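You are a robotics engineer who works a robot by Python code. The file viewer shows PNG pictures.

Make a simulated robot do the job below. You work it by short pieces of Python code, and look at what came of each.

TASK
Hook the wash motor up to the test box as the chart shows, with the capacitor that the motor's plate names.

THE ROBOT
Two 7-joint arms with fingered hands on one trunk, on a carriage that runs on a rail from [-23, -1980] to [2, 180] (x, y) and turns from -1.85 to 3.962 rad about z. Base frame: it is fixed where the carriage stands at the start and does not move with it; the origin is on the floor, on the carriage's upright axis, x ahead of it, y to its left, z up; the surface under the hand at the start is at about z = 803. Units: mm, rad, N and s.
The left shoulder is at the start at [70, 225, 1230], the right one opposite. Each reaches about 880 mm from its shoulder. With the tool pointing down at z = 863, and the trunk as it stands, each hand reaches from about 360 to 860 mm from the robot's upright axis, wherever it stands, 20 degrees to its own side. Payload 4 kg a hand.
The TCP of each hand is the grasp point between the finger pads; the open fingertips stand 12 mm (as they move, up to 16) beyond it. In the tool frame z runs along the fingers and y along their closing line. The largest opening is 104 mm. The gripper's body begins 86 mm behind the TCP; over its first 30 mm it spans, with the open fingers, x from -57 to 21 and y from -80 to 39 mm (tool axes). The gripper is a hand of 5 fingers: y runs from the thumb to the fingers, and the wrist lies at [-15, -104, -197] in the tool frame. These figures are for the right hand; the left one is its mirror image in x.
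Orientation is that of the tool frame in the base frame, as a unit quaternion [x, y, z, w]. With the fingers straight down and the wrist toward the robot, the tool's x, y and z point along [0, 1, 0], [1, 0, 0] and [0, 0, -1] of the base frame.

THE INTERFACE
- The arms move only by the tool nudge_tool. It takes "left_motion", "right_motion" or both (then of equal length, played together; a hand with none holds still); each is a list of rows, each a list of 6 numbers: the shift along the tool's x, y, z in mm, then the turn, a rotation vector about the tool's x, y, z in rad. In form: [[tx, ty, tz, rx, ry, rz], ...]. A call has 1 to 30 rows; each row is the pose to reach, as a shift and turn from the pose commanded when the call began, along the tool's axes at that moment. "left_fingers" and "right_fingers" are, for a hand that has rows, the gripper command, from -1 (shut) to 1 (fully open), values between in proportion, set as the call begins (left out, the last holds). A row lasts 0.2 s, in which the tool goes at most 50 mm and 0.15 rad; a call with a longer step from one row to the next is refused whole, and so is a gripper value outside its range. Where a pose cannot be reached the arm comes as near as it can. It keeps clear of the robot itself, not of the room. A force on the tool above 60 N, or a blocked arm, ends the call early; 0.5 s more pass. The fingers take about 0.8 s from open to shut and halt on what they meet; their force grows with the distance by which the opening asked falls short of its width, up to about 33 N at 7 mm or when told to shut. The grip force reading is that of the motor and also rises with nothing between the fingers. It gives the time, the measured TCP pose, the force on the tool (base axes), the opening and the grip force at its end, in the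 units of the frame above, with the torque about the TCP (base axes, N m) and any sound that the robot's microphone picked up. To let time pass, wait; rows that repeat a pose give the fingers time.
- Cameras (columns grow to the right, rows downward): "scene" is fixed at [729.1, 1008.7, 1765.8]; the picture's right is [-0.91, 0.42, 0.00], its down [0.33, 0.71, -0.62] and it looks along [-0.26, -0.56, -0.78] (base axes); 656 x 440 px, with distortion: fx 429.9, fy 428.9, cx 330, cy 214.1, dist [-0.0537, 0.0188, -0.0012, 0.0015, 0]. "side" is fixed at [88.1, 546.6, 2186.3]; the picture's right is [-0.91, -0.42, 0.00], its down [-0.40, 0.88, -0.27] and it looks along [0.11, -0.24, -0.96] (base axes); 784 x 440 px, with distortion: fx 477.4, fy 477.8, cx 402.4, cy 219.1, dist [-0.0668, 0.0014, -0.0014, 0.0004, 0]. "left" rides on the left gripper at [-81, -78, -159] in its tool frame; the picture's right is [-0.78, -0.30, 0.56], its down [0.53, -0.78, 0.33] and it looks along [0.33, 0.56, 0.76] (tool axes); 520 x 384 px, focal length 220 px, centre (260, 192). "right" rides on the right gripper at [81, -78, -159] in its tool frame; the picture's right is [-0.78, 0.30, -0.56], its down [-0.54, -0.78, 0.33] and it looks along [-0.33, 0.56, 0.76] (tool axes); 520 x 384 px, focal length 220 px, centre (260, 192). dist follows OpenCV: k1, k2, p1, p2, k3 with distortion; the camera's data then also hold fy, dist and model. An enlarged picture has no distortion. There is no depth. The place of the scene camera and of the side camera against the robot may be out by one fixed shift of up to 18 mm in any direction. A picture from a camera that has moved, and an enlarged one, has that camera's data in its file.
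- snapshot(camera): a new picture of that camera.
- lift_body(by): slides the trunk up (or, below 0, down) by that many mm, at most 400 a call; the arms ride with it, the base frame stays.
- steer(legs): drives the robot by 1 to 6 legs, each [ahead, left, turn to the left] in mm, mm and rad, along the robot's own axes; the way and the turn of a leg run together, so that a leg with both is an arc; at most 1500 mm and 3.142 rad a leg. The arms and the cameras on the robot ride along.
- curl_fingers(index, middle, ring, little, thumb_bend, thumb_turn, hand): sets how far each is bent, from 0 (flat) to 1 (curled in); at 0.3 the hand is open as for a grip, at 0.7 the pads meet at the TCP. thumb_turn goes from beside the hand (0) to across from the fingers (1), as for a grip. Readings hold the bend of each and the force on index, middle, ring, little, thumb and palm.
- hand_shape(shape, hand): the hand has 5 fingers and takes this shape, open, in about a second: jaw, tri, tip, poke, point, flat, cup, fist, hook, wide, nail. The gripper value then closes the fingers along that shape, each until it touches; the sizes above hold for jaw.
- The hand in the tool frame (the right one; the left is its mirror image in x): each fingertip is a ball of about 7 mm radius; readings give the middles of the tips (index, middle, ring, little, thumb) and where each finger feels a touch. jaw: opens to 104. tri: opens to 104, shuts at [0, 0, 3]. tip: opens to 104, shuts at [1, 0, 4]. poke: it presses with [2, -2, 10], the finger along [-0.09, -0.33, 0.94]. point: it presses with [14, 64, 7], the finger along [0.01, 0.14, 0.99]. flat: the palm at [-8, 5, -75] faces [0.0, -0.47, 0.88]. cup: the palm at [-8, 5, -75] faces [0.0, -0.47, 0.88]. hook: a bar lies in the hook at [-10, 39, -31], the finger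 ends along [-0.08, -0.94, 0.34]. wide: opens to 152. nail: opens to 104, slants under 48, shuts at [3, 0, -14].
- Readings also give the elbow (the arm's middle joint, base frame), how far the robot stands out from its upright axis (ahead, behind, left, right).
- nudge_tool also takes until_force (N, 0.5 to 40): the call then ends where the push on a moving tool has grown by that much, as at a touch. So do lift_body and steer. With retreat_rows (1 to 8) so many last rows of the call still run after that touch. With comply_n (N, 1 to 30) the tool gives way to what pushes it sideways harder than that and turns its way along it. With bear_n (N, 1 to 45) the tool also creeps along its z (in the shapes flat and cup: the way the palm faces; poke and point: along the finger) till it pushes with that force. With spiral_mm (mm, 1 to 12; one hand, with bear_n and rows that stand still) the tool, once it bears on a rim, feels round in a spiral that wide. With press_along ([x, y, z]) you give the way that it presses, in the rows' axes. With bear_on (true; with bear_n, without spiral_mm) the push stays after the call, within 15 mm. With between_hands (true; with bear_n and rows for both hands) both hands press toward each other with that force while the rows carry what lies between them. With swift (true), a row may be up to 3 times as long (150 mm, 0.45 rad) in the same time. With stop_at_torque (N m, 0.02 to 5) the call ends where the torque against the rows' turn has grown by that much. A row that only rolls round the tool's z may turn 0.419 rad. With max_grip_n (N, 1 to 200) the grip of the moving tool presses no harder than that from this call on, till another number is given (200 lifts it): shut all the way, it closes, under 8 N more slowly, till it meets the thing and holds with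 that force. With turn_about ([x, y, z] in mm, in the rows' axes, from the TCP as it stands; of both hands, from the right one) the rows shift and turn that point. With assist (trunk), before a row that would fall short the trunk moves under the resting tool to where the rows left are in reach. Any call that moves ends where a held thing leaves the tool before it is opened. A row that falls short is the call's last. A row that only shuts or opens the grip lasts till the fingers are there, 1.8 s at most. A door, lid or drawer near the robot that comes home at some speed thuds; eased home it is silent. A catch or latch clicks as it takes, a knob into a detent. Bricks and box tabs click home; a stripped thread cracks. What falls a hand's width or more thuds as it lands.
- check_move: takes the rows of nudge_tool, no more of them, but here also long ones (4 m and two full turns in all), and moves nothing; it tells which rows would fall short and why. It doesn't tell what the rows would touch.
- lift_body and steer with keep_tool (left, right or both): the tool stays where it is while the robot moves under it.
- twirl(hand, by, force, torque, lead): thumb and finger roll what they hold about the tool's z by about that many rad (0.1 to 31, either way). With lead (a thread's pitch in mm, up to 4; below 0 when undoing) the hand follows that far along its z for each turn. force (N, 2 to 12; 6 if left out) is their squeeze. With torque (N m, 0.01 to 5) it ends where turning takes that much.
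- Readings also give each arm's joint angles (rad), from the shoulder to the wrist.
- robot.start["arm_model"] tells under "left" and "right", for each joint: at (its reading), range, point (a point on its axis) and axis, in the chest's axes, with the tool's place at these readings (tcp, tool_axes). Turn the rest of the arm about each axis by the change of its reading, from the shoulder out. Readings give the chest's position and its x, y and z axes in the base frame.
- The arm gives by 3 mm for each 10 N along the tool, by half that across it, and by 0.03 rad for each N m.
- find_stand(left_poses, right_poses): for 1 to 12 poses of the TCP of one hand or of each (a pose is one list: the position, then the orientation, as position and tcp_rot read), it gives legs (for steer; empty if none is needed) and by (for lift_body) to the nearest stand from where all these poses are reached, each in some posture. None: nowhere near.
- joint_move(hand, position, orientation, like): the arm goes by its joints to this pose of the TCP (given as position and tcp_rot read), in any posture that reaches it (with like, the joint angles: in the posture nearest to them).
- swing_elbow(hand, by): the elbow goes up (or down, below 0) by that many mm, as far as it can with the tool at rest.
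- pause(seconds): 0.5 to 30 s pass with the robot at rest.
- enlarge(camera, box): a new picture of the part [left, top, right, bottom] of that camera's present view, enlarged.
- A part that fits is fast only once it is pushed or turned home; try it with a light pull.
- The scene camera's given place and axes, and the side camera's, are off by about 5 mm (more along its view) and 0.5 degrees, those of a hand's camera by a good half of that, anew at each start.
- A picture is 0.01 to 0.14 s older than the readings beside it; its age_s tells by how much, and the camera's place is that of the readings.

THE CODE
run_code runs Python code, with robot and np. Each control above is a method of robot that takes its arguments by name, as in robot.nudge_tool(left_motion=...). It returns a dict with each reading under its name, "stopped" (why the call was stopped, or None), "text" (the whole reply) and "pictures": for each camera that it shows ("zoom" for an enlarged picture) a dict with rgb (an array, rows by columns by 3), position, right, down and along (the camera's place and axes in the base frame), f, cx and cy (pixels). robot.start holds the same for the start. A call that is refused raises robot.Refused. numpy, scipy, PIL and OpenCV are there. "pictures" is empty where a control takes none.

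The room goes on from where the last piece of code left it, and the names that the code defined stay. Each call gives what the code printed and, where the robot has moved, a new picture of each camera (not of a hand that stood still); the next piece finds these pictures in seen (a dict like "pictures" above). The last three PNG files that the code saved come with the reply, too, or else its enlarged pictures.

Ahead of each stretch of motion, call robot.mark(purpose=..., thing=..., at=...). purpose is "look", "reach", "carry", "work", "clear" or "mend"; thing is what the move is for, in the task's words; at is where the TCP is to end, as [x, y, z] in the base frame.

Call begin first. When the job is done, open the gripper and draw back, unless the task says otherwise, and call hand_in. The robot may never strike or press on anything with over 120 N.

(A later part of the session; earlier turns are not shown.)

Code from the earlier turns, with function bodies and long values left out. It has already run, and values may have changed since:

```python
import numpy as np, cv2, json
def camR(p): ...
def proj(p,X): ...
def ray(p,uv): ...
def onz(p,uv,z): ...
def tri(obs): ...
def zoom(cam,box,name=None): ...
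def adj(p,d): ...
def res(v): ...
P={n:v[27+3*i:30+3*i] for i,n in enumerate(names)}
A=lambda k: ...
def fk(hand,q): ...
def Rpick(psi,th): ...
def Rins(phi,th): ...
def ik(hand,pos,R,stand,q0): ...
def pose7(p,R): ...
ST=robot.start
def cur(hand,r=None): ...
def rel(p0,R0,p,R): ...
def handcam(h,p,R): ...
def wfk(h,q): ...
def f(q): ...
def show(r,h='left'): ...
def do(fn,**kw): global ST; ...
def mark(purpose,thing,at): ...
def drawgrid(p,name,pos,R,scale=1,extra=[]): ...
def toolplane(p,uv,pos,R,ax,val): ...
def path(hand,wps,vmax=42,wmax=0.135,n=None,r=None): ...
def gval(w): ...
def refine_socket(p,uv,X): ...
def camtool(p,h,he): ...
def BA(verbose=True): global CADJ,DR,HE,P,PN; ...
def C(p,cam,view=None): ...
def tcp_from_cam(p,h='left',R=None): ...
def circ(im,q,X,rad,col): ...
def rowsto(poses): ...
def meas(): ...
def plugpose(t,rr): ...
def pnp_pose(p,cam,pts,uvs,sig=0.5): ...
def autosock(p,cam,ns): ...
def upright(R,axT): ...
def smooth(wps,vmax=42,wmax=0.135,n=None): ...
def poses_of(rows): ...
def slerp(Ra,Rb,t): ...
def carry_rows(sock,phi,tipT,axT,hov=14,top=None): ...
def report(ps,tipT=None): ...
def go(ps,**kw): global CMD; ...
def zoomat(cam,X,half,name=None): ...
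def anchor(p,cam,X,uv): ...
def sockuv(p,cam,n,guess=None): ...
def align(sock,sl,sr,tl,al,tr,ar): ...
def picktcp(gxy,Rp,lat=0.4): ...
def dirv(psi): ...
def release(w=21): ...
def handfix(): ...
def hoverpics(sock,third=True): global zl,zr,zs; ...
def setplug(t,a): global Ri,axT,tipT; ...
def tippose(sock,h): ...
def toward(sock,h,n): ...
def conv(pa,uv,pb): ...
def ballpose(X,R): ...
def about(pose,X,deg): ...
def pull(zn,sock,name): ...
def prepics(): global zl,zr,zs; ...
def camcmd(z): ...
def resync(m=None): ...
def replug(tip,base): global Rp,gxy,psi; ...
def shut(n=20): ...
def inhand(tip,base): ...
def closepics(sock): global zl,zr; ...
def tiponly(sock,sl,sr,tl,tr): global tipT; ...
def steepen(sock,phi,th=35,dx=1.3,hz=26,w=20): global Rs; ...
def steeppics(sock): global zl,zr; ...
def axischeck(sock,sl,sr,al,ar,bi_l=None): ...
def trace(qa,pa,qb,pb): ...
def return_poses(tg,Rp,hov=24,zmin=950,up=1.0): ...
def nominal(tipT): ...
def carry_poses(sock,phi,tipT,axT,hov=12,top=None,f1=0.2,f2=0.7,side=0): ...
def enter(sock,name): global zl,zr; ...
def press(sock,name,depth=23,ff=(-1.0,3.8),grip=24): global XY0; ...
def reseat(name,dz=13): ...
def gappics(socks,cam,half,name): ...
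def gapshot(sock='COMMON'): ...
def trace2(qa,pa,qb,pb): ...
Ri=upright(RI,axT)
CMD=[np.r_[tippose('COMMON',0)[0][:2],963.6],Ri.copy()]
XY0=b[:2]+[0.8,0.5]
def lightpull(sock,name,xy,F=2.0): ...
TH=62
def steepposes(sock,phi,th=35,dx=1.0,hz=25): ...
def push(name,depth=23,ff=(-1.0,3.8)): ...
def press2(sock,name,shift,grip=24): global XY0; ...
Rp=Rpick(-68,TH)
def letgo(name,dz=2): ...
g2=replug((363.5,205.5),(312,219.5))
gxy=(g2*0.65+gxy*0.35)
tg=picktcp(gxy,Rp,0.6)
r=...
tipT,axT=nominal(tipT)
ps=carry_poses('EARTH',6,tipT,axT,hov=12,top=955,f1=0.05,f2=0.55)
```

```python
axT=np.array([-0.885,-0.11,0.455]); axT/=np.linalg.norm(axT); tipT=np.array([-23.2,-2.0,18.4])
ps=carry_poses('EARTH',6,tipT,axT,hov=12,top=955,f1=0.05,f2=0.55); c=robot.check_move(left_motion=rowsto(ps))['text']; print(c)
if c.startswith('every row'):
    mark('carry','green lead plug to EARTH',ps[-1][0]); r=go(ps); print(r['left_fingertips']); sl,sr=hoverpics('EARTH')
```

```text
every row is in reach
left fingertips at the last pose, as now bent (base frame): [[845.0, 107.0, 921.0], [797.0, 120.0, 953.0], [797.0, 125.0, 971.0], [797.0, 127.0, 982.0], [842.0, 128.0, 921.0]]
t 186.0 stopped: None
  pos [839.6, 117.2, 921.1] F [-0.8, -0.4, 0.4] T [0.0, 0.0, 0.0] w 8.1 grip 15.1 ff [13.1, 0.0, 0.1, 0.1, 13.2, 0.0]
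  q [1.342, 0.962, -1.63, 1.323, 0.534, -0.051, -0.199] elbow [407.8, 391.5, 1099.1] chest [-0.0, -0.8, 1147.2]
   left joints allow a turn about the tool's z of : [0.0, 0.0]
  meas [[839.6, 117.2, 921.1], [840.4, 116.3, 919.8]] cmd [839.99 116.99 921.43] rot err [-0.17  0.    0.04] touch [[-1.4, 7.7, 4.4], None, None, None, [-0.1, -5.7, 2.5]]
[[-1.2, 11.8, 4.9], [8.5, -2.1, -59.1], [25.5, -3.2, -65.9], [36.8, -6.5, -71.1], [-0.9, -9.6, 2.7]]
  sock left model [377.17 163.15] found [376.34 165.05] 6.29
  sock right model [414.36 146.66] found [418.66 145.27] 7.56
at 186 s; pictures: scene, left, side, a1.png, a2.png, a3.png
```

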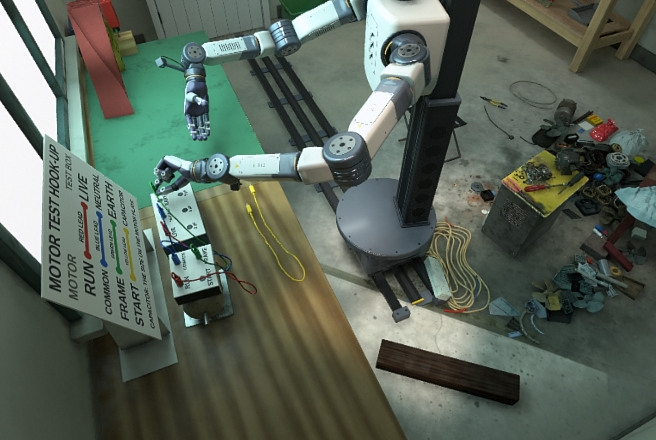

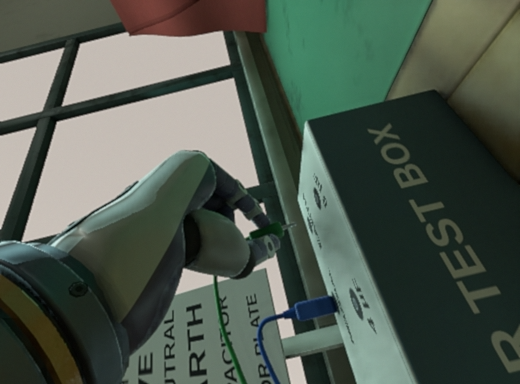

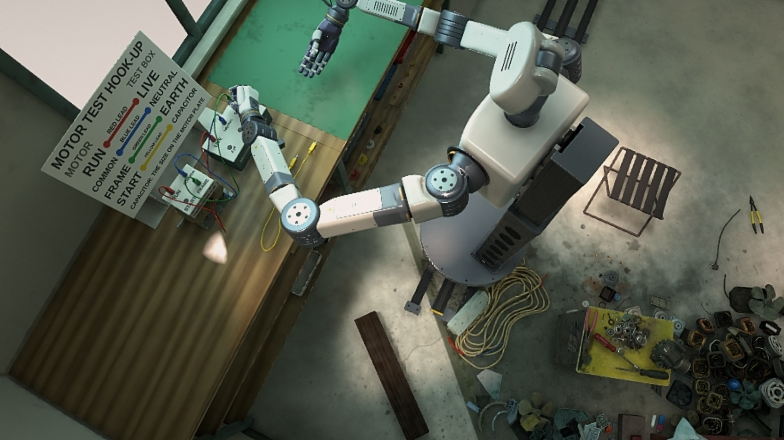

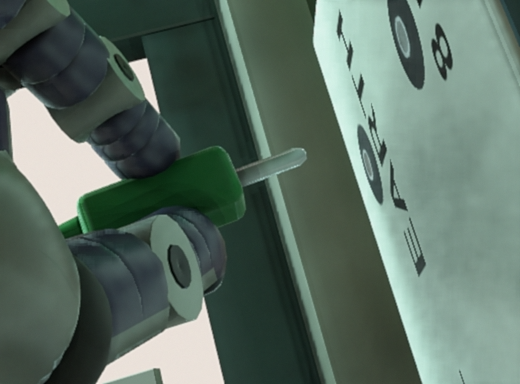

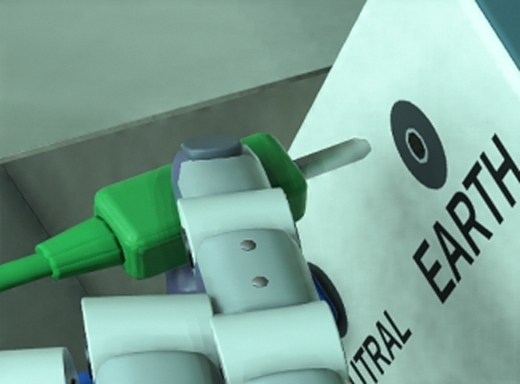

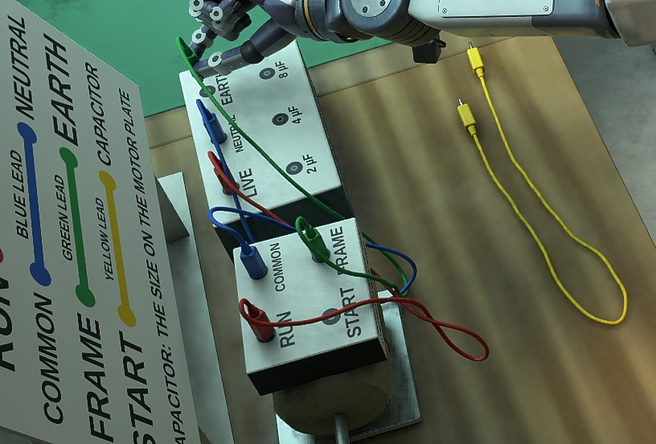

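```python
sl=np.array([371,164.5])
t,a=align('EARTH',sl,sr,(306,153.5),(65,240.5),(371,145),(45,262))
setplug(t,a); ps=toward('EARTH',4,3); print(Ri[:,2],Ri[:,1]); print(robot.check_move(left_motion=rowsto(ps+[tippose('EARTH',-13)]))['text'])
a_=zoomat('scene',np.array([750,370,860.]),35,'a1.png'); b_=zoomat('side',np.array([750,370,860.]),35,'a2.png')
```

```text
tip - socket [ 0.46 -5.19 10.71] miss [0.18 0.18] axis [ 0.   -0.11 -0.99] lean deg 6.532880410303184
tip in tool [-24.89   3.04  19.17] axis in tool [-0.89  0.    0.45]
[ 0.89  0.09 -0.45] [ 0.1  -0.99 -0.  ]
every row is in reach
left fingertips at the last pose, as now bent (base frame): [[845.0, 109.0, 896.0], [791.0, 116.0, 932.0], [793.0, 118.0, 950.0], [793.0, 120.0, 964.0], [842.0, 129.0, 897.0]]
at 186 s; pictures: scene, side, a1.png, a2.png
```

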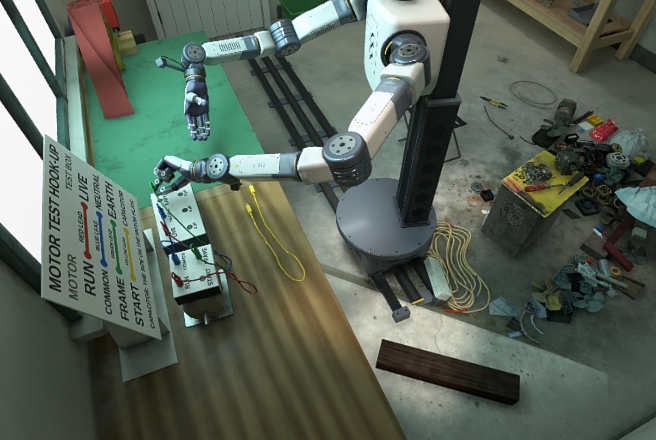

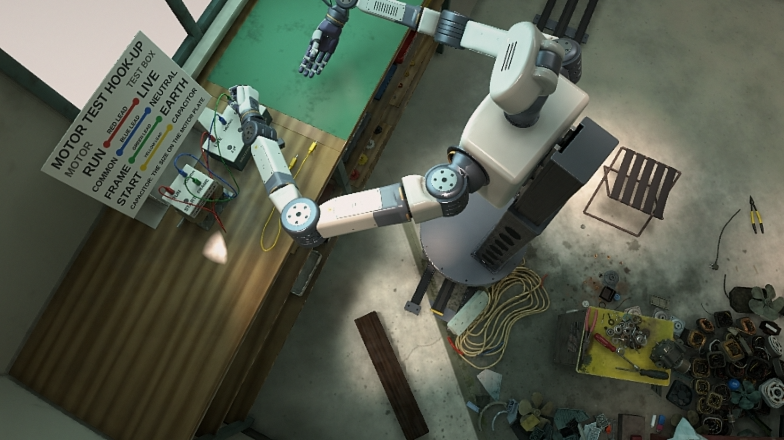

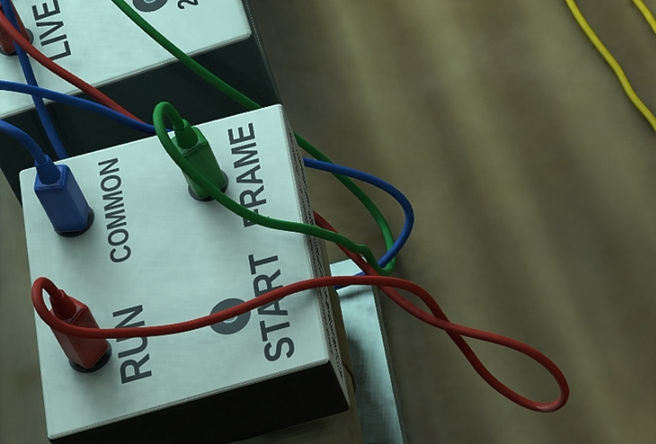

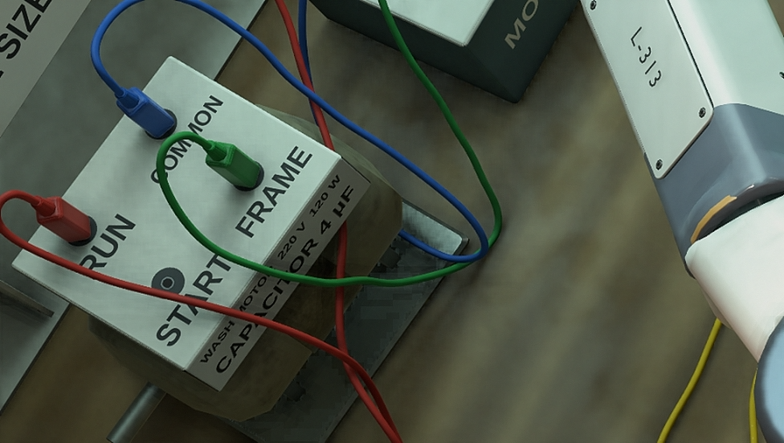

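```python
mark('carry','green lead plug to EARTH',ps[-1][0]); r=go(ps); sl,sr=closepics('EARTH')
```

```text
t 187.2 stopped: None
  pos [840.5, 118.2, 915.5] F [-0.4, -0.3, 0.4] T [-0.02, -0.03, 0.03] w 8.0 grip 15.5 ff [13.2, 0.0, 0.0, 0.0, 13.1, 0.1]
  q [1.454, 0.942, -1.784, 1.333, 0.559, -0.11, -0.229] elbow [413.7, 385.5, 1117.8] chest [-0.2, -0.8, 1147.2]
   left joints allow a turn about the tool's z of : [0.0, 0.0]
  meas [[840.5, 118.2, 915.5], [840.1, 117.9, 915.8]] cmd [839.57 118.69 915.19] rot err [0.13 0.09 0.08] touch [[-1.1, 6.6, 3.0], None, None, None, [-1.4, -5.1, 3.1]]
  sock left model [338.63 165.08] found [332.73 171.32] 10.99
  sock right model [324.77 164.78] found [332.84 161.14] 7.57
at 187 s; pictures: scene, left, side, a1.png, a2.png
```

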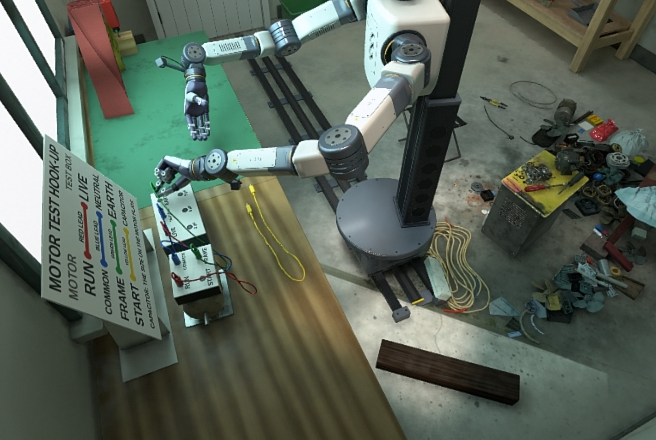

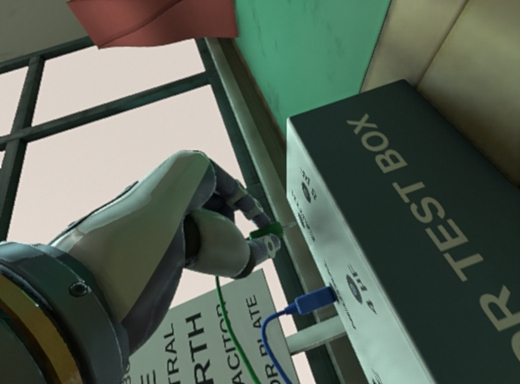

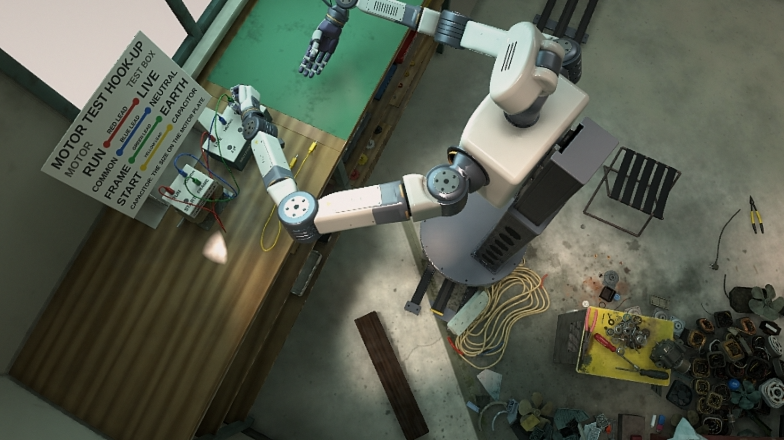

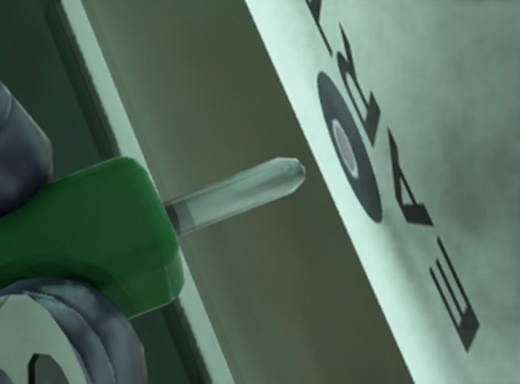

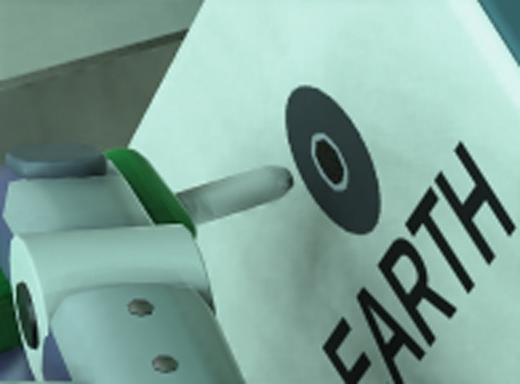

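```python
t=tiponly('EARTH',np.array([350,146.5]),sr,(305,170),(293,177))
if np.linalg.norm((t-P['EARTH'])[:2])<1.6: r=enter('EARTH','green lead plug into EARTH')
```

```text
tip - socket [-0.08  0.61  4.68] [0.14 0.14]
t 189.1 stopped: None
  pos [840.3, 116.6, 902.5] F [-0.3, -0.3, 6.3] T [-0.01, -0.01, 0.02] w 8.0 grip 14.9 ff [14.5, 0.0, 0.0, 0.0, 14.3, 0.1]
  q [1.379, 0.93, -1.716, 1.309, 0.517, -0.103, -0.229] elbow [413.0, 383.5, 1103.2] chest [-1.0, 0.4, 1147.8]
   left joints allow a turn about the tool's z of : [0.0, 0.0]
  meas [[840.3, 116.6, 902.5], [839.7, 117.4, 900.5]] cmd [839.65 118.07 897.51] rot err [-0.06  0.08 -0.04] touch [[-1.6, 6.4, 3.6], None, None, None, [0.8, -5.3, 2.8]]
[[-1.2, 11.8, 4.9], [8.5, -2.1, -59.1], [25.5, -3.2, -65.9], [36.8, -6.5, -71.1], [0.8, -10.2, 3.4]]
at 189 s; pictures: scene, left, side, a1.png, a2.png
```

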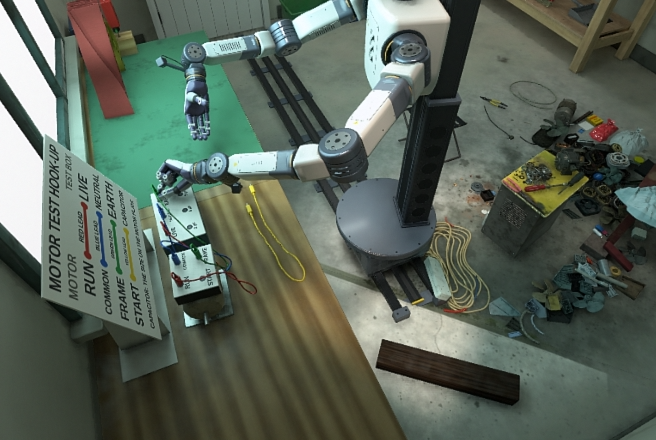

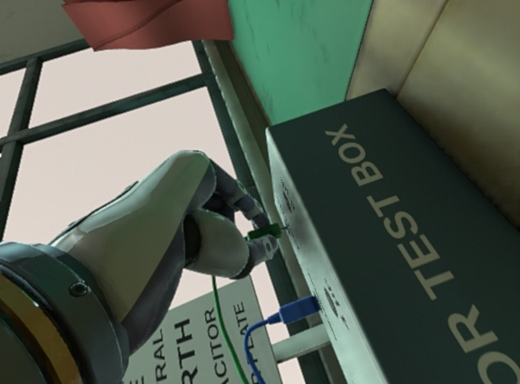

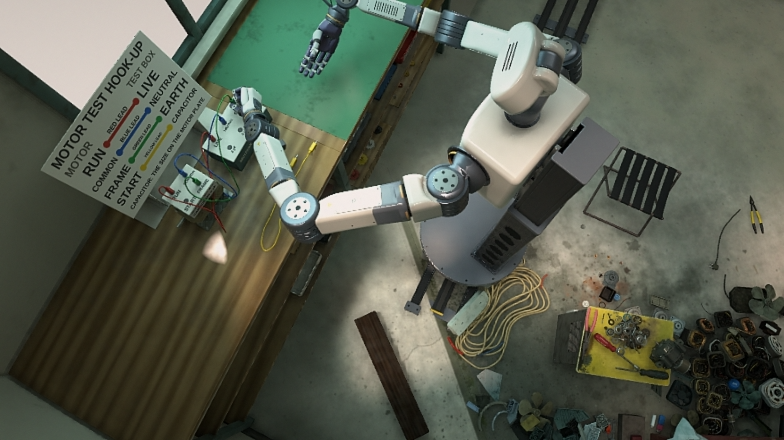

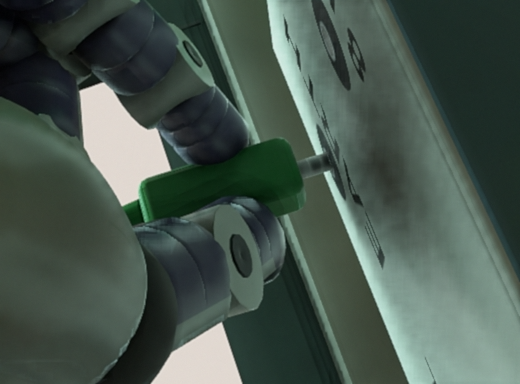

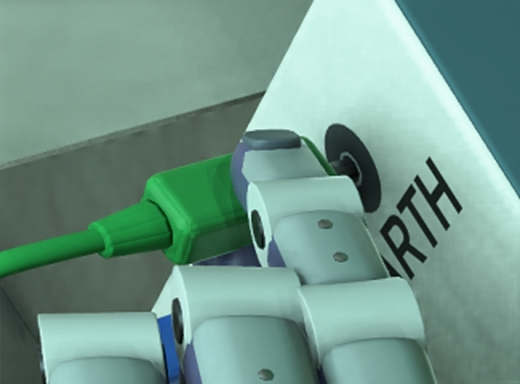

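```python
for ph in (6,9,13):
    pv=steepposes('EARTH',ph); c=robot.check_move(left_motion=rowsto(pv+[(pv[-1][0]-[0,0,23],pv[-1][1])]))['text']; print(ph,c)
    if c.startswith('every row'): break
if c.startswith('every row'):
    mark('reach','green lead plug in EARTH, hold for pressing',pv[-1][0])
    r=steepen('EARTH',ph,dx=1.5,hz=25); steeppics('EARTH')
```

```text
6 every row is in reach
left fingertips at the last pose, as now bent (base frame): [[848.0, 107.0, 882.0], [818.0, 117.0, 939.0], [828.0, 120.0, 953.0], [834.0, 123.0, 965.0], [847.0, 128.0, 884.0]]
from [842.73 118.7  899.91] to [847.17 118.04 905.34] lat -2.422335805539575
t 191.2 stopped: None
  pos [846.4, 118.5, 908.4] F [-0.1, 0.7, 0.6] T [0.02, 0.0, 0.0] w 20.7 grip 0.1 ff [0.0, 0.1, 0.0, 0.0, 0.0, 0.1]
  q [1.862, 0.606, -2.58, 0.949, 0.075, 0.468, 1.114] elbow [455.0, 290.1, 1211.4] chest [-0.4, 0.5, 1145.4]
   left joints allow a turn about the tool's z of : [0.698, -3.491]
  meas [[846.4, 118.5, 908.4], [845.9, 119.2, 908.4]] cmd [845.21 117.53 908.21] rot err [0.17 0.03 0.31] touch None
[[-0.3, 17.9, 3.8], [8.5, -4.0, -47.3], [25.0, -6.8, -54.9], [36.6, -8.3, -62.3], [0.8, -17.2, 3.1]]
socket model [[342.85 183.36]] [[367.28 155.05]]
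at 191 s; pictures: scene, left, side, a1.png, a2.png
```

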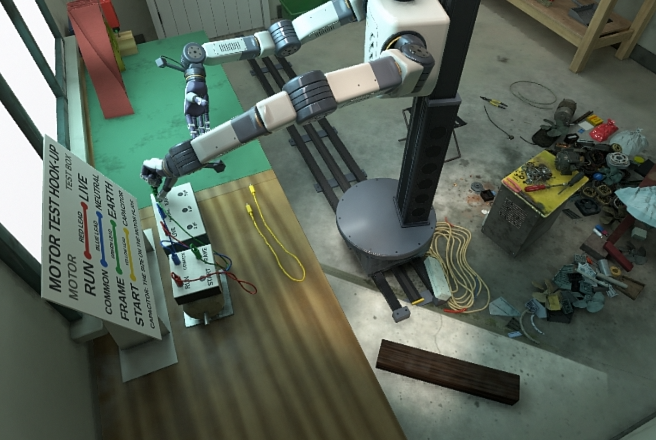

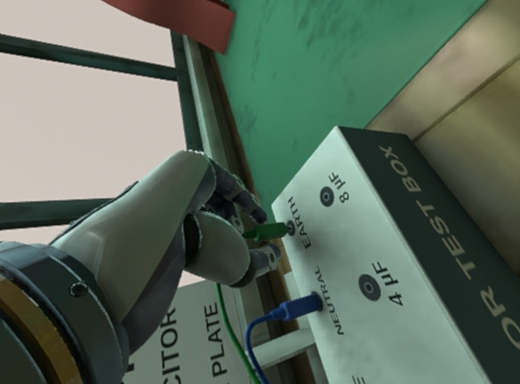

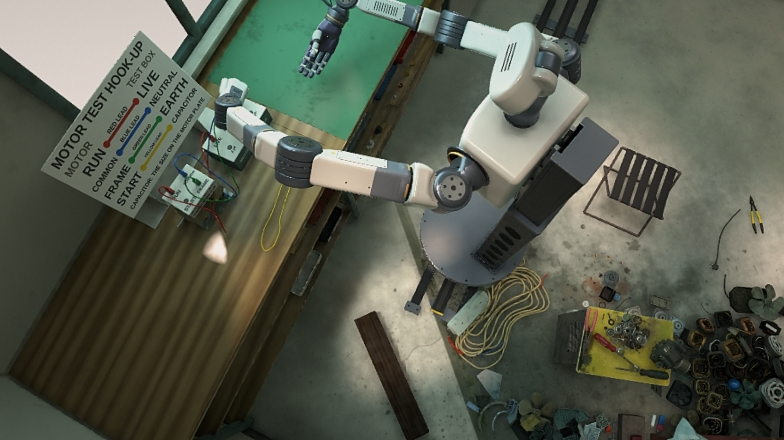

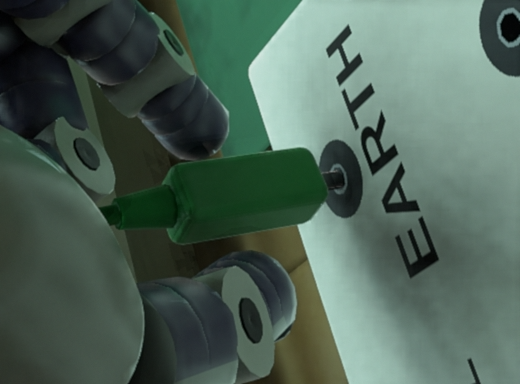

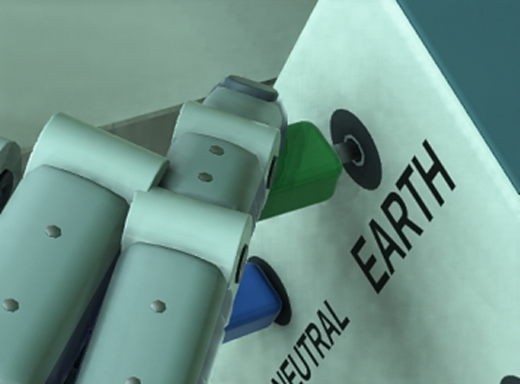

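```python
d=axischeck('EARTH',(341,179),(356,150),(115,214),(290,170))
print(robot.check_move(left_motion=rowsto([(CMD[0]+[-1,3.8,-23],CMD[1])]))['text'])
```

```text
up axis [0.01 0.01 1.  ] height 25.93986217626741 axis minus pinch [-1.52 -1.01 -0.01] along h -1.6180455681227484 along y 0.8416162972062257
every row is in reach
left fingertips at the last pose, as now bent (base frame): [[849.0, 104.0, 882.0], [825.0, 124.0, 929.0], [833.0, 127.0, 945.0], [839.0, 129.0, 958.0], [845.0, 140.0, 884.0]]
at 191 s; pictures: scene, side, a1.png
```

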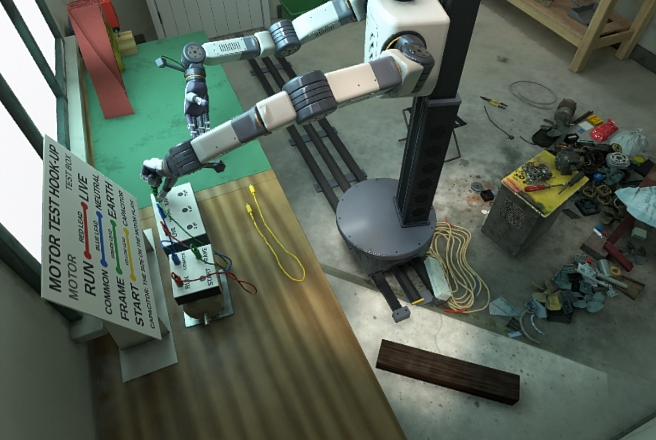

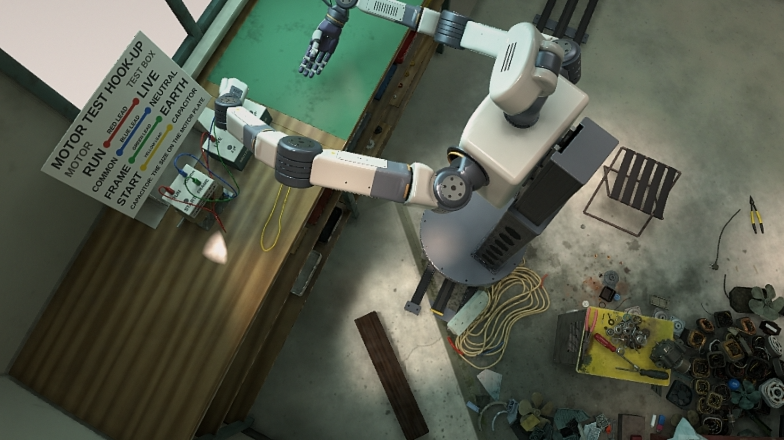

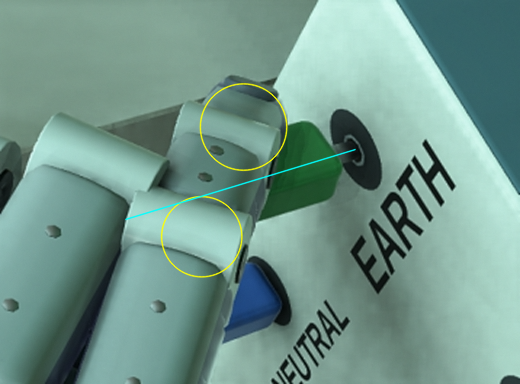

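```python
def press2(sock,name,shift,grip=24,ff=(-1.0,3.8),depth=23):
    global XY0
    b=CMD[0]+np.r_[shift,0]; R=CMD[1].copy(); XY0=b[:2].copy()
    mark('reach',name,b)
    r=go([(b,R)]*(4 if np.linalg.norm(shift)>0 else 1),left_fingers=-1,max_grip_n=grip); f=np.array(r['left_fingertips']); print(f)
    if abs(f[4][0])>4 or not 18<f[0][1]-f[4][1]<23: print('pinch is off'); return r
    return push(name,depth=depth,ff=ff)
r=press2('EARTH','green lead plug into EARTH',(-0.9,-0.5),ff=(-0.4,2.0)); steeppics('EARTH')
```

```text
t 192.4 stopped: None
  pos [844.8, 116.7, 908.9] F [0.1, -1.5, 0.2] T [-0.04, -0.03, 0.03] w 7.2 grip 23.8 ff [23.8, 0.0, 0.0, 0.2, 23.2, 0.1]
  q [1.854, 0.62, -2.543, 0.955, 0.012, 0.464, 1.15] elbow [454.2, 296.5, 1209.1] chest [1.2, -0.6, 1144.7]
   left joints allow a turn about the tool's z of : [0.698, -3.491]
  meas [[844.8, 116.7, 908.9], [846.7, 117.3, 907.9]] cmd [844.31 117.03 908.21] rot err [ 0.32 -0.07  0.23] touch [[-1.0, 6.3, 4.2], None, None, None, [-0.1, -6.1, 2.8]]
[[ -1.   10.3   4. ]
 [  8.6  -3.7 -51.9]
 [ 25.1  -6.7 -59.5]
 [ 35.5  -7.3 -65.6]
 [  0.  -10.3   2.4]]
t 195.0 stopped: None
  pos [844.3, 116.4, 900.5] F [0.6, -1.3, 17.9] T [-0.17, -0.07, 0.0] w 7.2 grip 24.3 ff [25.1, 0.0, 0.0, 0.0, 24.0, 0.0]
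  q [1.744, 0.693, -2.292, 0.946, -0.319, 0.461, 1.306] elbow [453.1, 310.2, 1177.3] chest [-3.9, -0.9, 1144.8]
   left joints allow a turn about the tool's z of : [0.698, -3.491]
   heard : snap
  meas [[844.3, 116.4, 900.5], [843.7, 116.6, 899.4]] cmd [843.91 119.03 885.21] rot err [-0.47 -0.95  0.21] touch [[-1.5, 5.7, 4.1], None, None, None, [2.7, -5.2, 2.3]]
[[-1.0, 10.3, 4.0], [9.3, -1.3, -58.7], [25.7, -4.1, -66.0], [37.8, -6.0, -70.3], [2.3, -9.5, 2.0]]
socket model [[345.77 179.07]] [[366.4  162.43]]
at 195 s; pictures: scene, left, side, a1.png, a2.png
```

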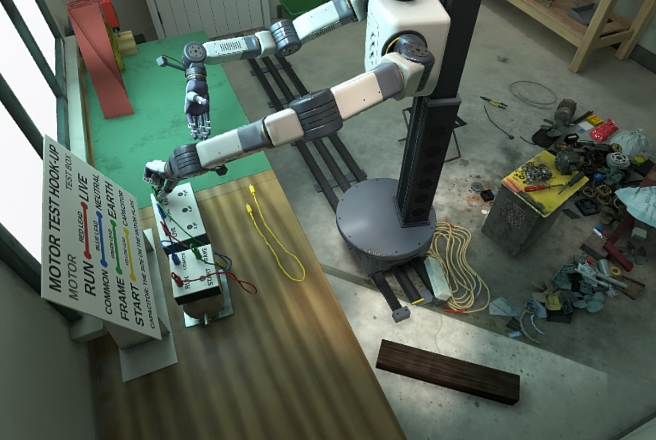

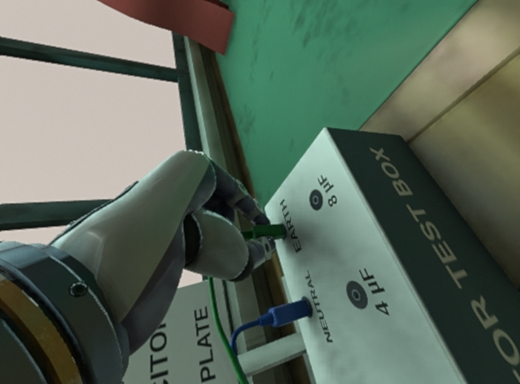

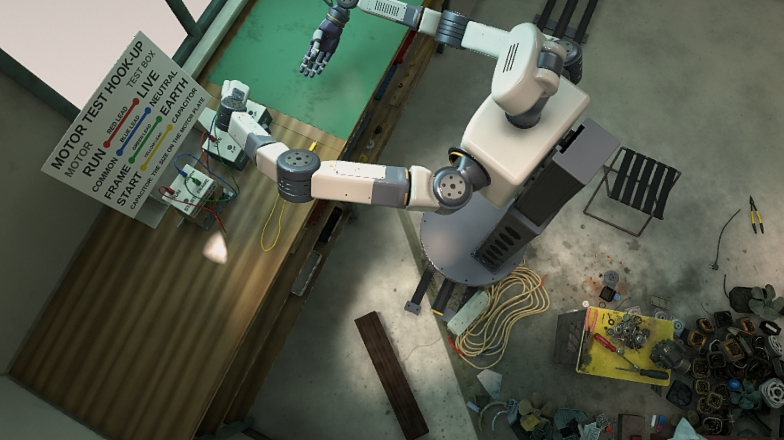

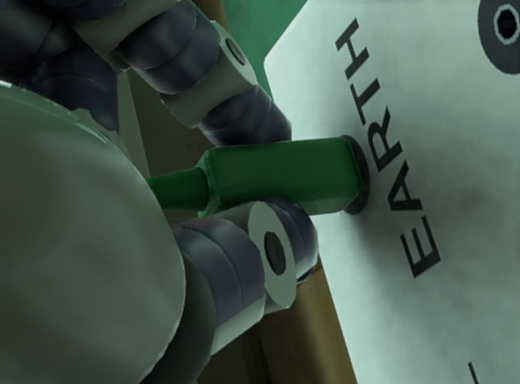

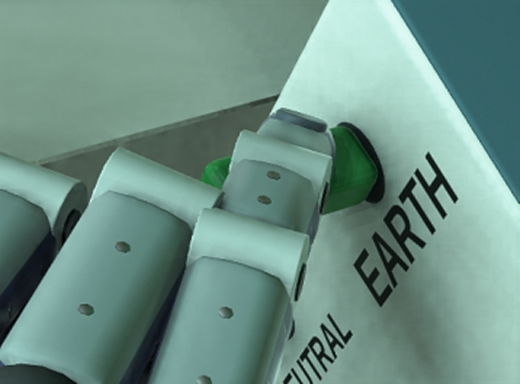

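```python
r=lightpull('EARTH','green lead plug in EARTH',XY0+[0,-0.4],F=1.8); steeppics('EARTH')
zs=zoomat('scene',np.array([740,310,870.]),70,'a3.png')
```

```text
t 196.6 stopped: None
  pos [846.1, 117.0, 901.5] F [0.0, -0.7, 0.3] T [-0.07, -0.02, -0.01] w 7.3 grip 23.7 ff [22.9, 0.0, 0.0, 0.0, 22.2, 0.1]
  q [1.744, 0.7, -2.262, 0.949, -0.4, 0.485, 1.365] elbow [450.3, 315.0, 1181.2] chest [0.7, -0.7, 1146.7]
   left joints allow a turn about the tool's z of : [0.698, -3.491]
  meas [[846.1, 117.0, 901.5], [845.1, 116.6, 901.5]] cmd [844.31 116.63 902.75] rot err [ 0.05  0.16 -0.09] touch [[-1.3, 6.3, 4.1], None, None, None, [-0.1, -6.1, 2.1]]
t 197.5 stopped: None
  pos [844.6, 117.4, 902.8] F [-0.5, -1.0, -0.3] T [-0.09, 0.0, 0.02] w 7.2 grip 24.3 ff [22.8, 0.0, 0.0, 0.0, 21.1, 0.0]
  q [1.745, 0.698, -2.264, 0.948, -0.4, 0.487, 1.367] elbow [451.9, 313.3, 1182.7] chest [0.9, -0.7, 1146.7]
   left joints allow a turn about the tool's z of : [0.698, -3.491]
  meas [[844.6, 117.4, 902.8], [845.1, 116.1, 901.3]] cmd [844.31 116.63 904.43] rot err [ 0.05  0.16 -0.09] touch [[-1.6, 5.5, 3.8], None, None, None, [-0.1, -5.9, 2.0]]
mean [-0.48, -1.3, -0.3]
socket model [[343.75 180.48]] [[367.64 161.88]]
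at 197 s; pictures: scene, right, side, a1.png, a2.png, a3.png
```

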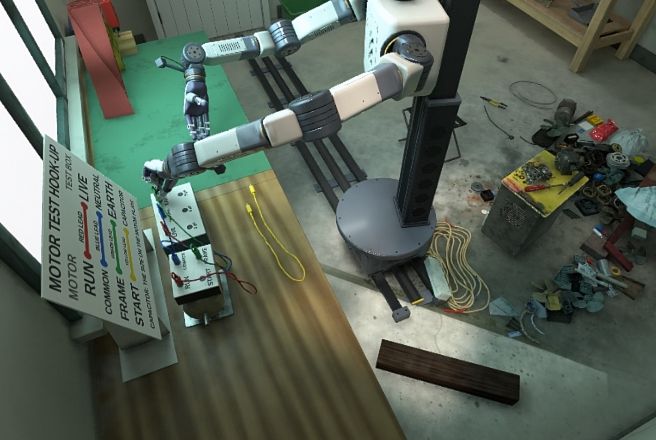

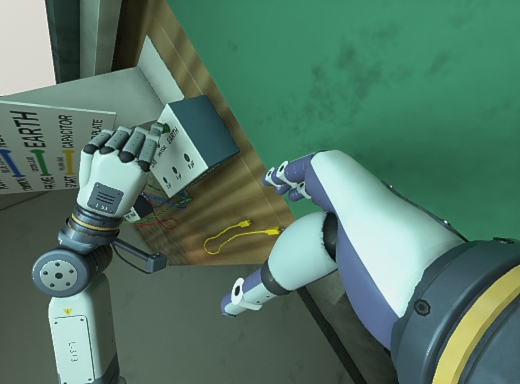

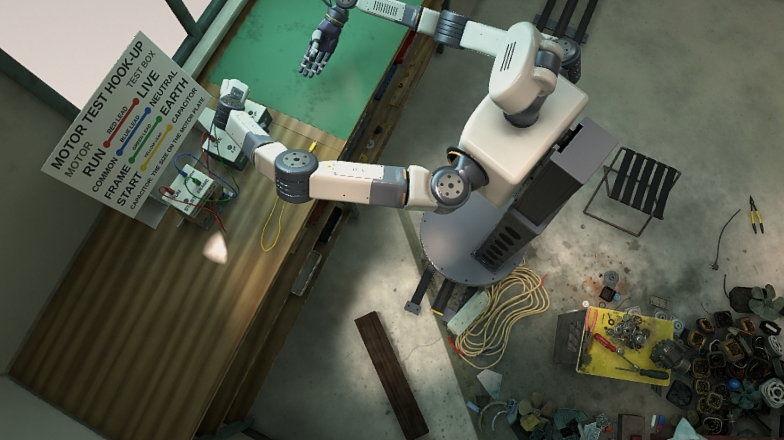

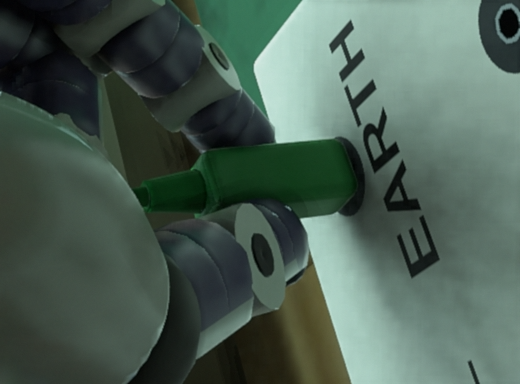

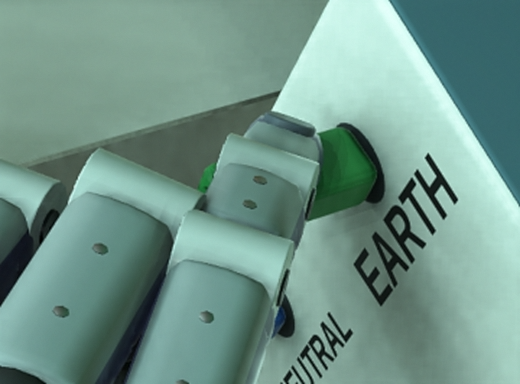

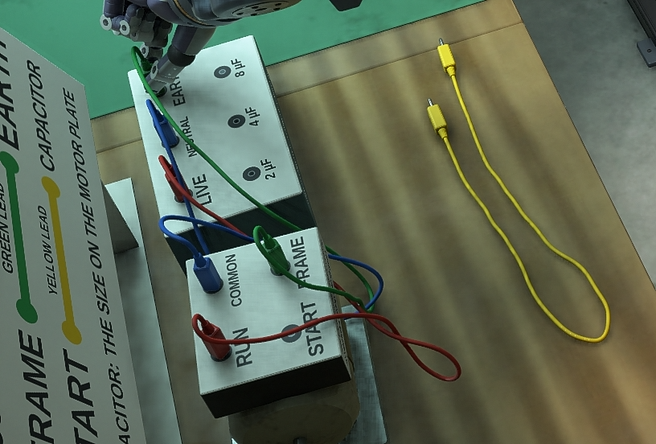

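```python
r=go([(CMD[0]+[0,0,1.7],CMD[1])]*3); print(r.get('left_mean force')); steeppics('EARTH')
```

```text
t 198.1 stopped: None
  pos [844.9, 117.6, 903.1] F [-0.2, -2.0, -3.6] T [-0.05, 0.02, -0.03] w 7.2 grip 24.5 ff [22.4, 0.0, 0.0, 0.0, 21.1, 0.0]
  q [1.747, 0.7, -2.265, 0.948, -0.4, 0.487, 1.368] elbow [451.9, 313.3, 1182.7] chest [1.9, 0.4, 1146.4]
   left joints allow a turn about the tool's z of : [0.698, -3.491]
  meas [[844.9, 117.6, 903.1], [846.5, 118.7, 901.7]] cmd [844.31 116.63 906.13] rot err [0.02 0.16 0.02] touch [[-1.3, 6.1, 3.8], None, None, None, [0.2, -6.4, 2.5]]
[-0.41, -1.3, -2.27]
socket model [[342.2  178.77]] [[366.57 154.66]]
at 198 s; pictures: scene, side, a1.png, a2.png
```

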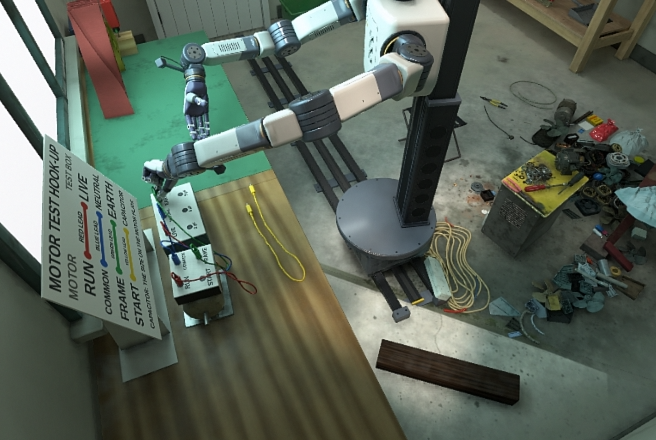

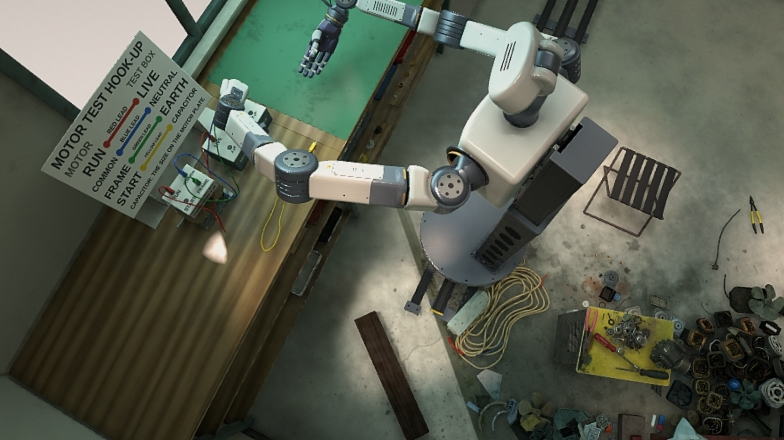

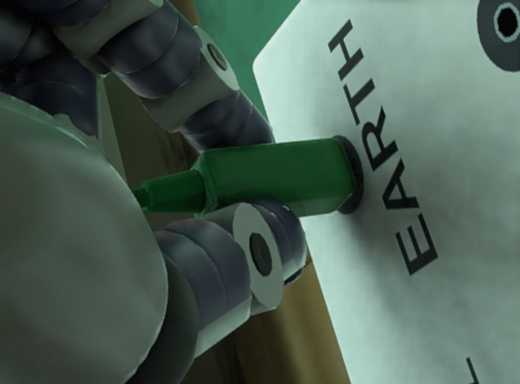

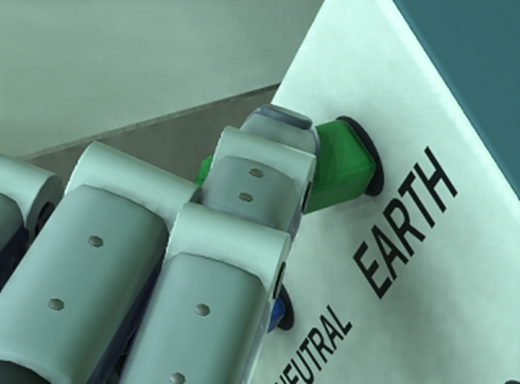

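```python
gxy=np.array([619.9,188.2]); psi=-90.3; Rp=Rpick(-88,TH); tg=picktcp(gxy,Rp,0.6)
ps=return_poses(tg,Rp,hov=24,zmin=935,up=1.0); report(ps); print(robot.check_move(left_motion=rowsto(ps))['text'])
```

```text
[826. 115. 919.] tip  cam [ 661.  176. 1003.] wrist [ 715.  208. 1089.]
[791. 111. 948.] tip  cam [ 626.  165. 1036.] wrist [ 681.  204. 1118.]
[769. 111. 951.] tip  cam [ 604.  157. 1044.] wrist [ 659.  205. 1121.]
[751. 116. 950.] tip  cam [ 587.  151. 1050.] wrist [ 641.  210. 1120.]
[736. 123. 948.] tip  cam [ 575.  150. 1055.] wrist [ 627.  218. 1119.]
[723. 132. 946.] tip  cam [ 566.  150. 1061.] wrist [ 614.  228. 1116.]
[710. 141. 943.] tip  cam [ 559.  153. 1066.] wrist [ 602.  238. 1113.]
[698. 151. 940.] tip  cam [ 554.  156. 1070.] wrist [ 591.  248. 1110.]
[685. 158. 936.] tip  cam [ 549.  158. 1075.] wrist [ 578.  256. 1106.]
[670. 166. 931.] tip  cam [ 542.  162. 1078.] wrist [ 563.  264. 1100.]
[653. 174. 924.] tip  cam [ 534.  168. 1078.] wrist [ 546.  273. 1093.]
[638. 181. 914.] tip  cam [ 528.  175. 1075.] wrist [ 531.  281. 1082.]
[626. 187. 901.] tip  cam [ 527.  182. 1068.] wrist [ 519.  288. 1069.]
[621. 190. 884.] tip  cam [ 532.  186. 1057.] wrist [ 514.  291. 1051.]
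[621. 190. 856.] tip  cam [ 539.  189. 1033.] wrist [ 514.  291. 1023.]
[621. 190. 837.] tip  cam [ 543.  190. 1015.] wrist [ 513.  292. 1004.]
every row is in reach
left fingertips at the last pose, as now bent (base frame): [[632.0, 186.0, 835.0], [618.0, 225.0, 886.0], [616.0, 242.0, 884.0], [613.0, 255.0, 882.0], [612.0, 188.0, 836.0]]
at 198 s; pictures: scene, side
```

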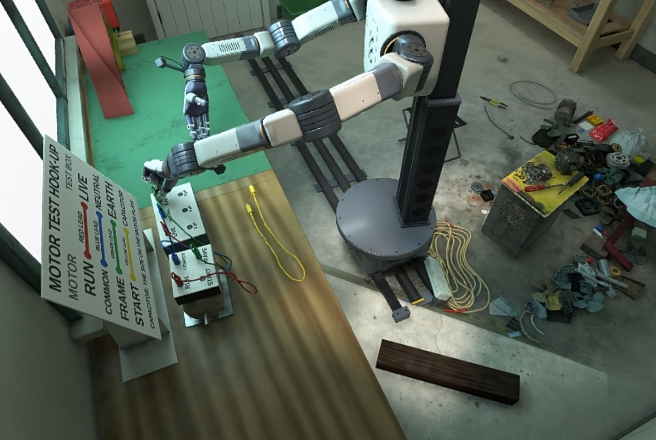

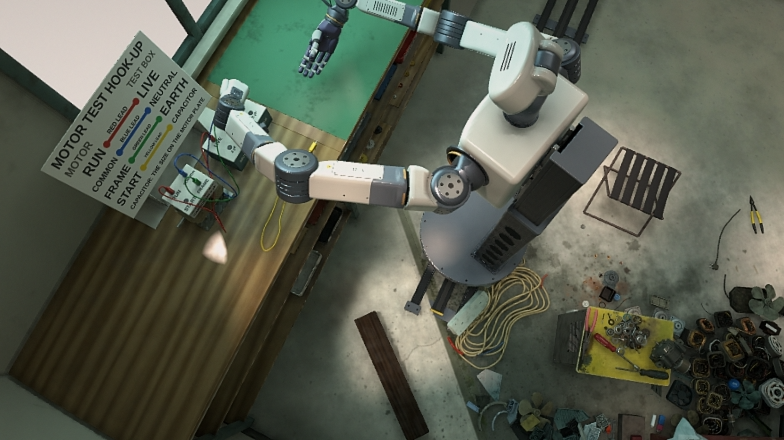

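```python
a_=zoomat('scene',np.array([790,440,950.]),22,'a1.png'); b_=zoomat('side',np.array([790,440,950.]),22,'a2.png'); c_=zoomat('right',np.array([790,440,950.]),22,'a3.png')
print(proj(C(a_,'scene'),[P['START'],P['FRAME']]),proj(C(b_,'side'),[P['START'],P['FRAME']]))
```

```text
[[343.79 282.91]
 [310.02  74.61]] [[396.87 260.85]
 [523.04  90.55]]
at 198 s; pictures: a1.png, a2.png, a3.png
```

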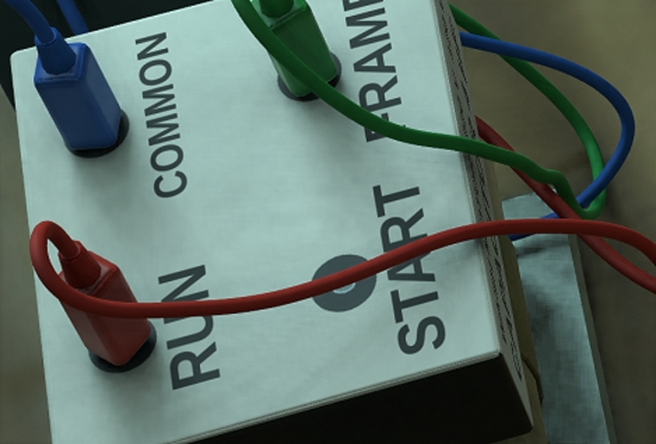

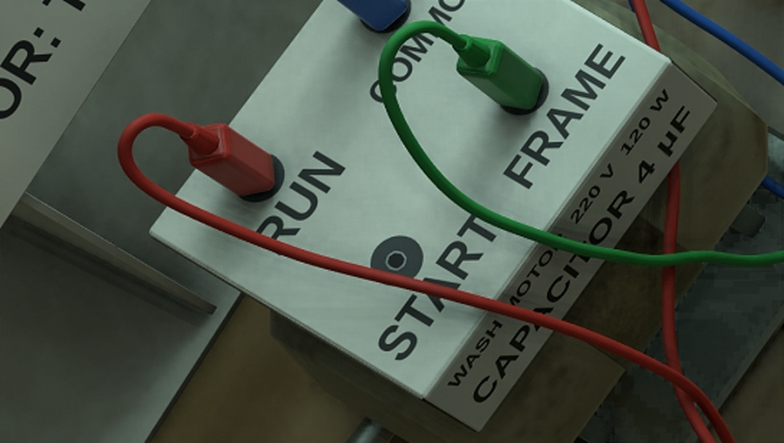

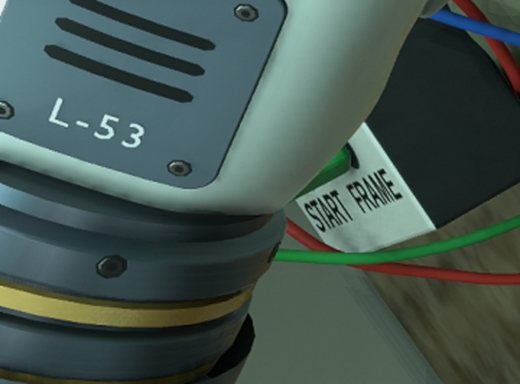

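```python
qa=C(a_,'scene'); qb=C(b_,'side')
print('red')
trace2(qa,[(100,307),(180,309),(250,301),(300,290),(345,276),(400,255),(450,236),(500,228),(560,226),(620,233)],qb,[(124,150),(135,185),(180,207),(250,235),(320,260),(390,278),(460,296),(530,317),(600,343),(660,370),(700,400)])
print('green')
trace2(qa,[(250,20),(285,62),(325,100),(370,126),(420,139),(470,147),(520,162)],qb,[(420,26),(392,45),(386,80),(400,125),(425,165),(460,200),(510,226),(570,246),(640,260),(720,259)])
```

```text
red
[838.04 462.61 981.35] 0.1 tool [  67.66 -344.74  -44.45]
[823.92 461.18 968.21] 0.1 tool [  48.5  -344.79  -41.82]
[810.28 458.97 958.39] 0.1 tool [  31.57 -344.02  -41.69]
[800.01 457.6  954.02] 0.1 tool [  20.58 -343.73  -44.05]
[790.17 454.72 948.63] 0.1 tool [   9.22 -341.9   -45.42]
[777.74 452.   945.16] 0.0 tool [  -3.13 -340.49  -49.83]
[766.27 449.47 941.88] 0.1 tool [ -14.57 -339.17  -53.84]
[755.36 446.45 933.24] 0.1 tool [ -28.67 -337.31  -53.17]
[742.76 443.81 921.66] 0.0 tool [ -45.8  -336.    -51.03]
[730.4  441.71 906.81] 0.1 tool [ -64.57 -335.2   -46.05]
green
[790.87 408.47 989.88] 0.1 tool [  29.5  -295.83  -81.59]
[786.89 416.1  980.78] 0.2 tool [  21.69 -303.83  -75.95]
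[781.91 421.62 969.83] 0.1 tool [  11.82 -309.84  -69.48]
[774.7  425.35 959.39] 0.2 tool [   0.28 -314.31  -64.82]
[765.7  425.94 948.99] 0.0 tool [ -12.97 -315.83  -61.4 ]
[756.02 423.45 935.47] 0.1 tool [ -28.82 -314.37  -56.  ]
[746.96 417.62 914.52] 0.0 tool [ -48.72 -309.52  -44.36]
at 198 s; pictures: none, as the robot has not moved
```

```python
r=letgo('green lead plug in EARTH',dz=3)
if r['stopped'] is None and r['left_width']>16:
    ps=return_poses(tg,Rp,hov=24,zmin=935,up=1.0); mark('reach','yellow lead plug',tg); r=go(ps); prepics()
```

```text
t 199.9 stopped: None
  pos [844.6, 116.2, 903.1] F [0.1, -0.4, 0.0] T [-0.01, -0.04, 0.03] w 20.1 grip 0.0 ff [0.0, 0.0, 0.0, 0.0, 0.1, 0.0]
  q [1.745, 0.698, -2.265, 0.949, -0.401, 0.483, 1.368] elbow [451.1, 313.4, 1181.0] chest [-1.0, -0.4, 1147.8]
   left joints allow a turn about the tool's z of : [0.698, -3.491]
  meas [[844.6, 116.2, 903.1], [843.8, 116.6, 903.1]] cmd [844.31 116.63 903.13] rot err [ 0.06  0.06 -0.09] touch None
t 206.6 stopped: None
  pos [621.4, 189.2, 836.4] F [0.8, 0.3, 0.3] T [0.02, 0.01, -0.02] w 19.9 grip 0.0 ff [0.1, 0.1, 0.0, 0.1, 0.0, 0.1]
  q [0.421, -0.049, 0.719, 1.894, -2.827, 1.693, 3.023] elbow [278.8, 147.7, 843.5] chest [-1.1, -0.3, 1147.6]
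   left joints allow a turn about the tool's z of : [6.283, 0.0]
  meas [[621.4, 189.2, 836.4], [621.0, 189.7, 837.1]] cmd [621.1  189.57 836.8 ] rot err [0.08 0.28 0.1 ] touch None
expect tip [[363.01 198.2 ]] base [[310.8  214.07]]
at 207 s; pictures: scene, left, side, a1.png, a2.png, a3.png
```

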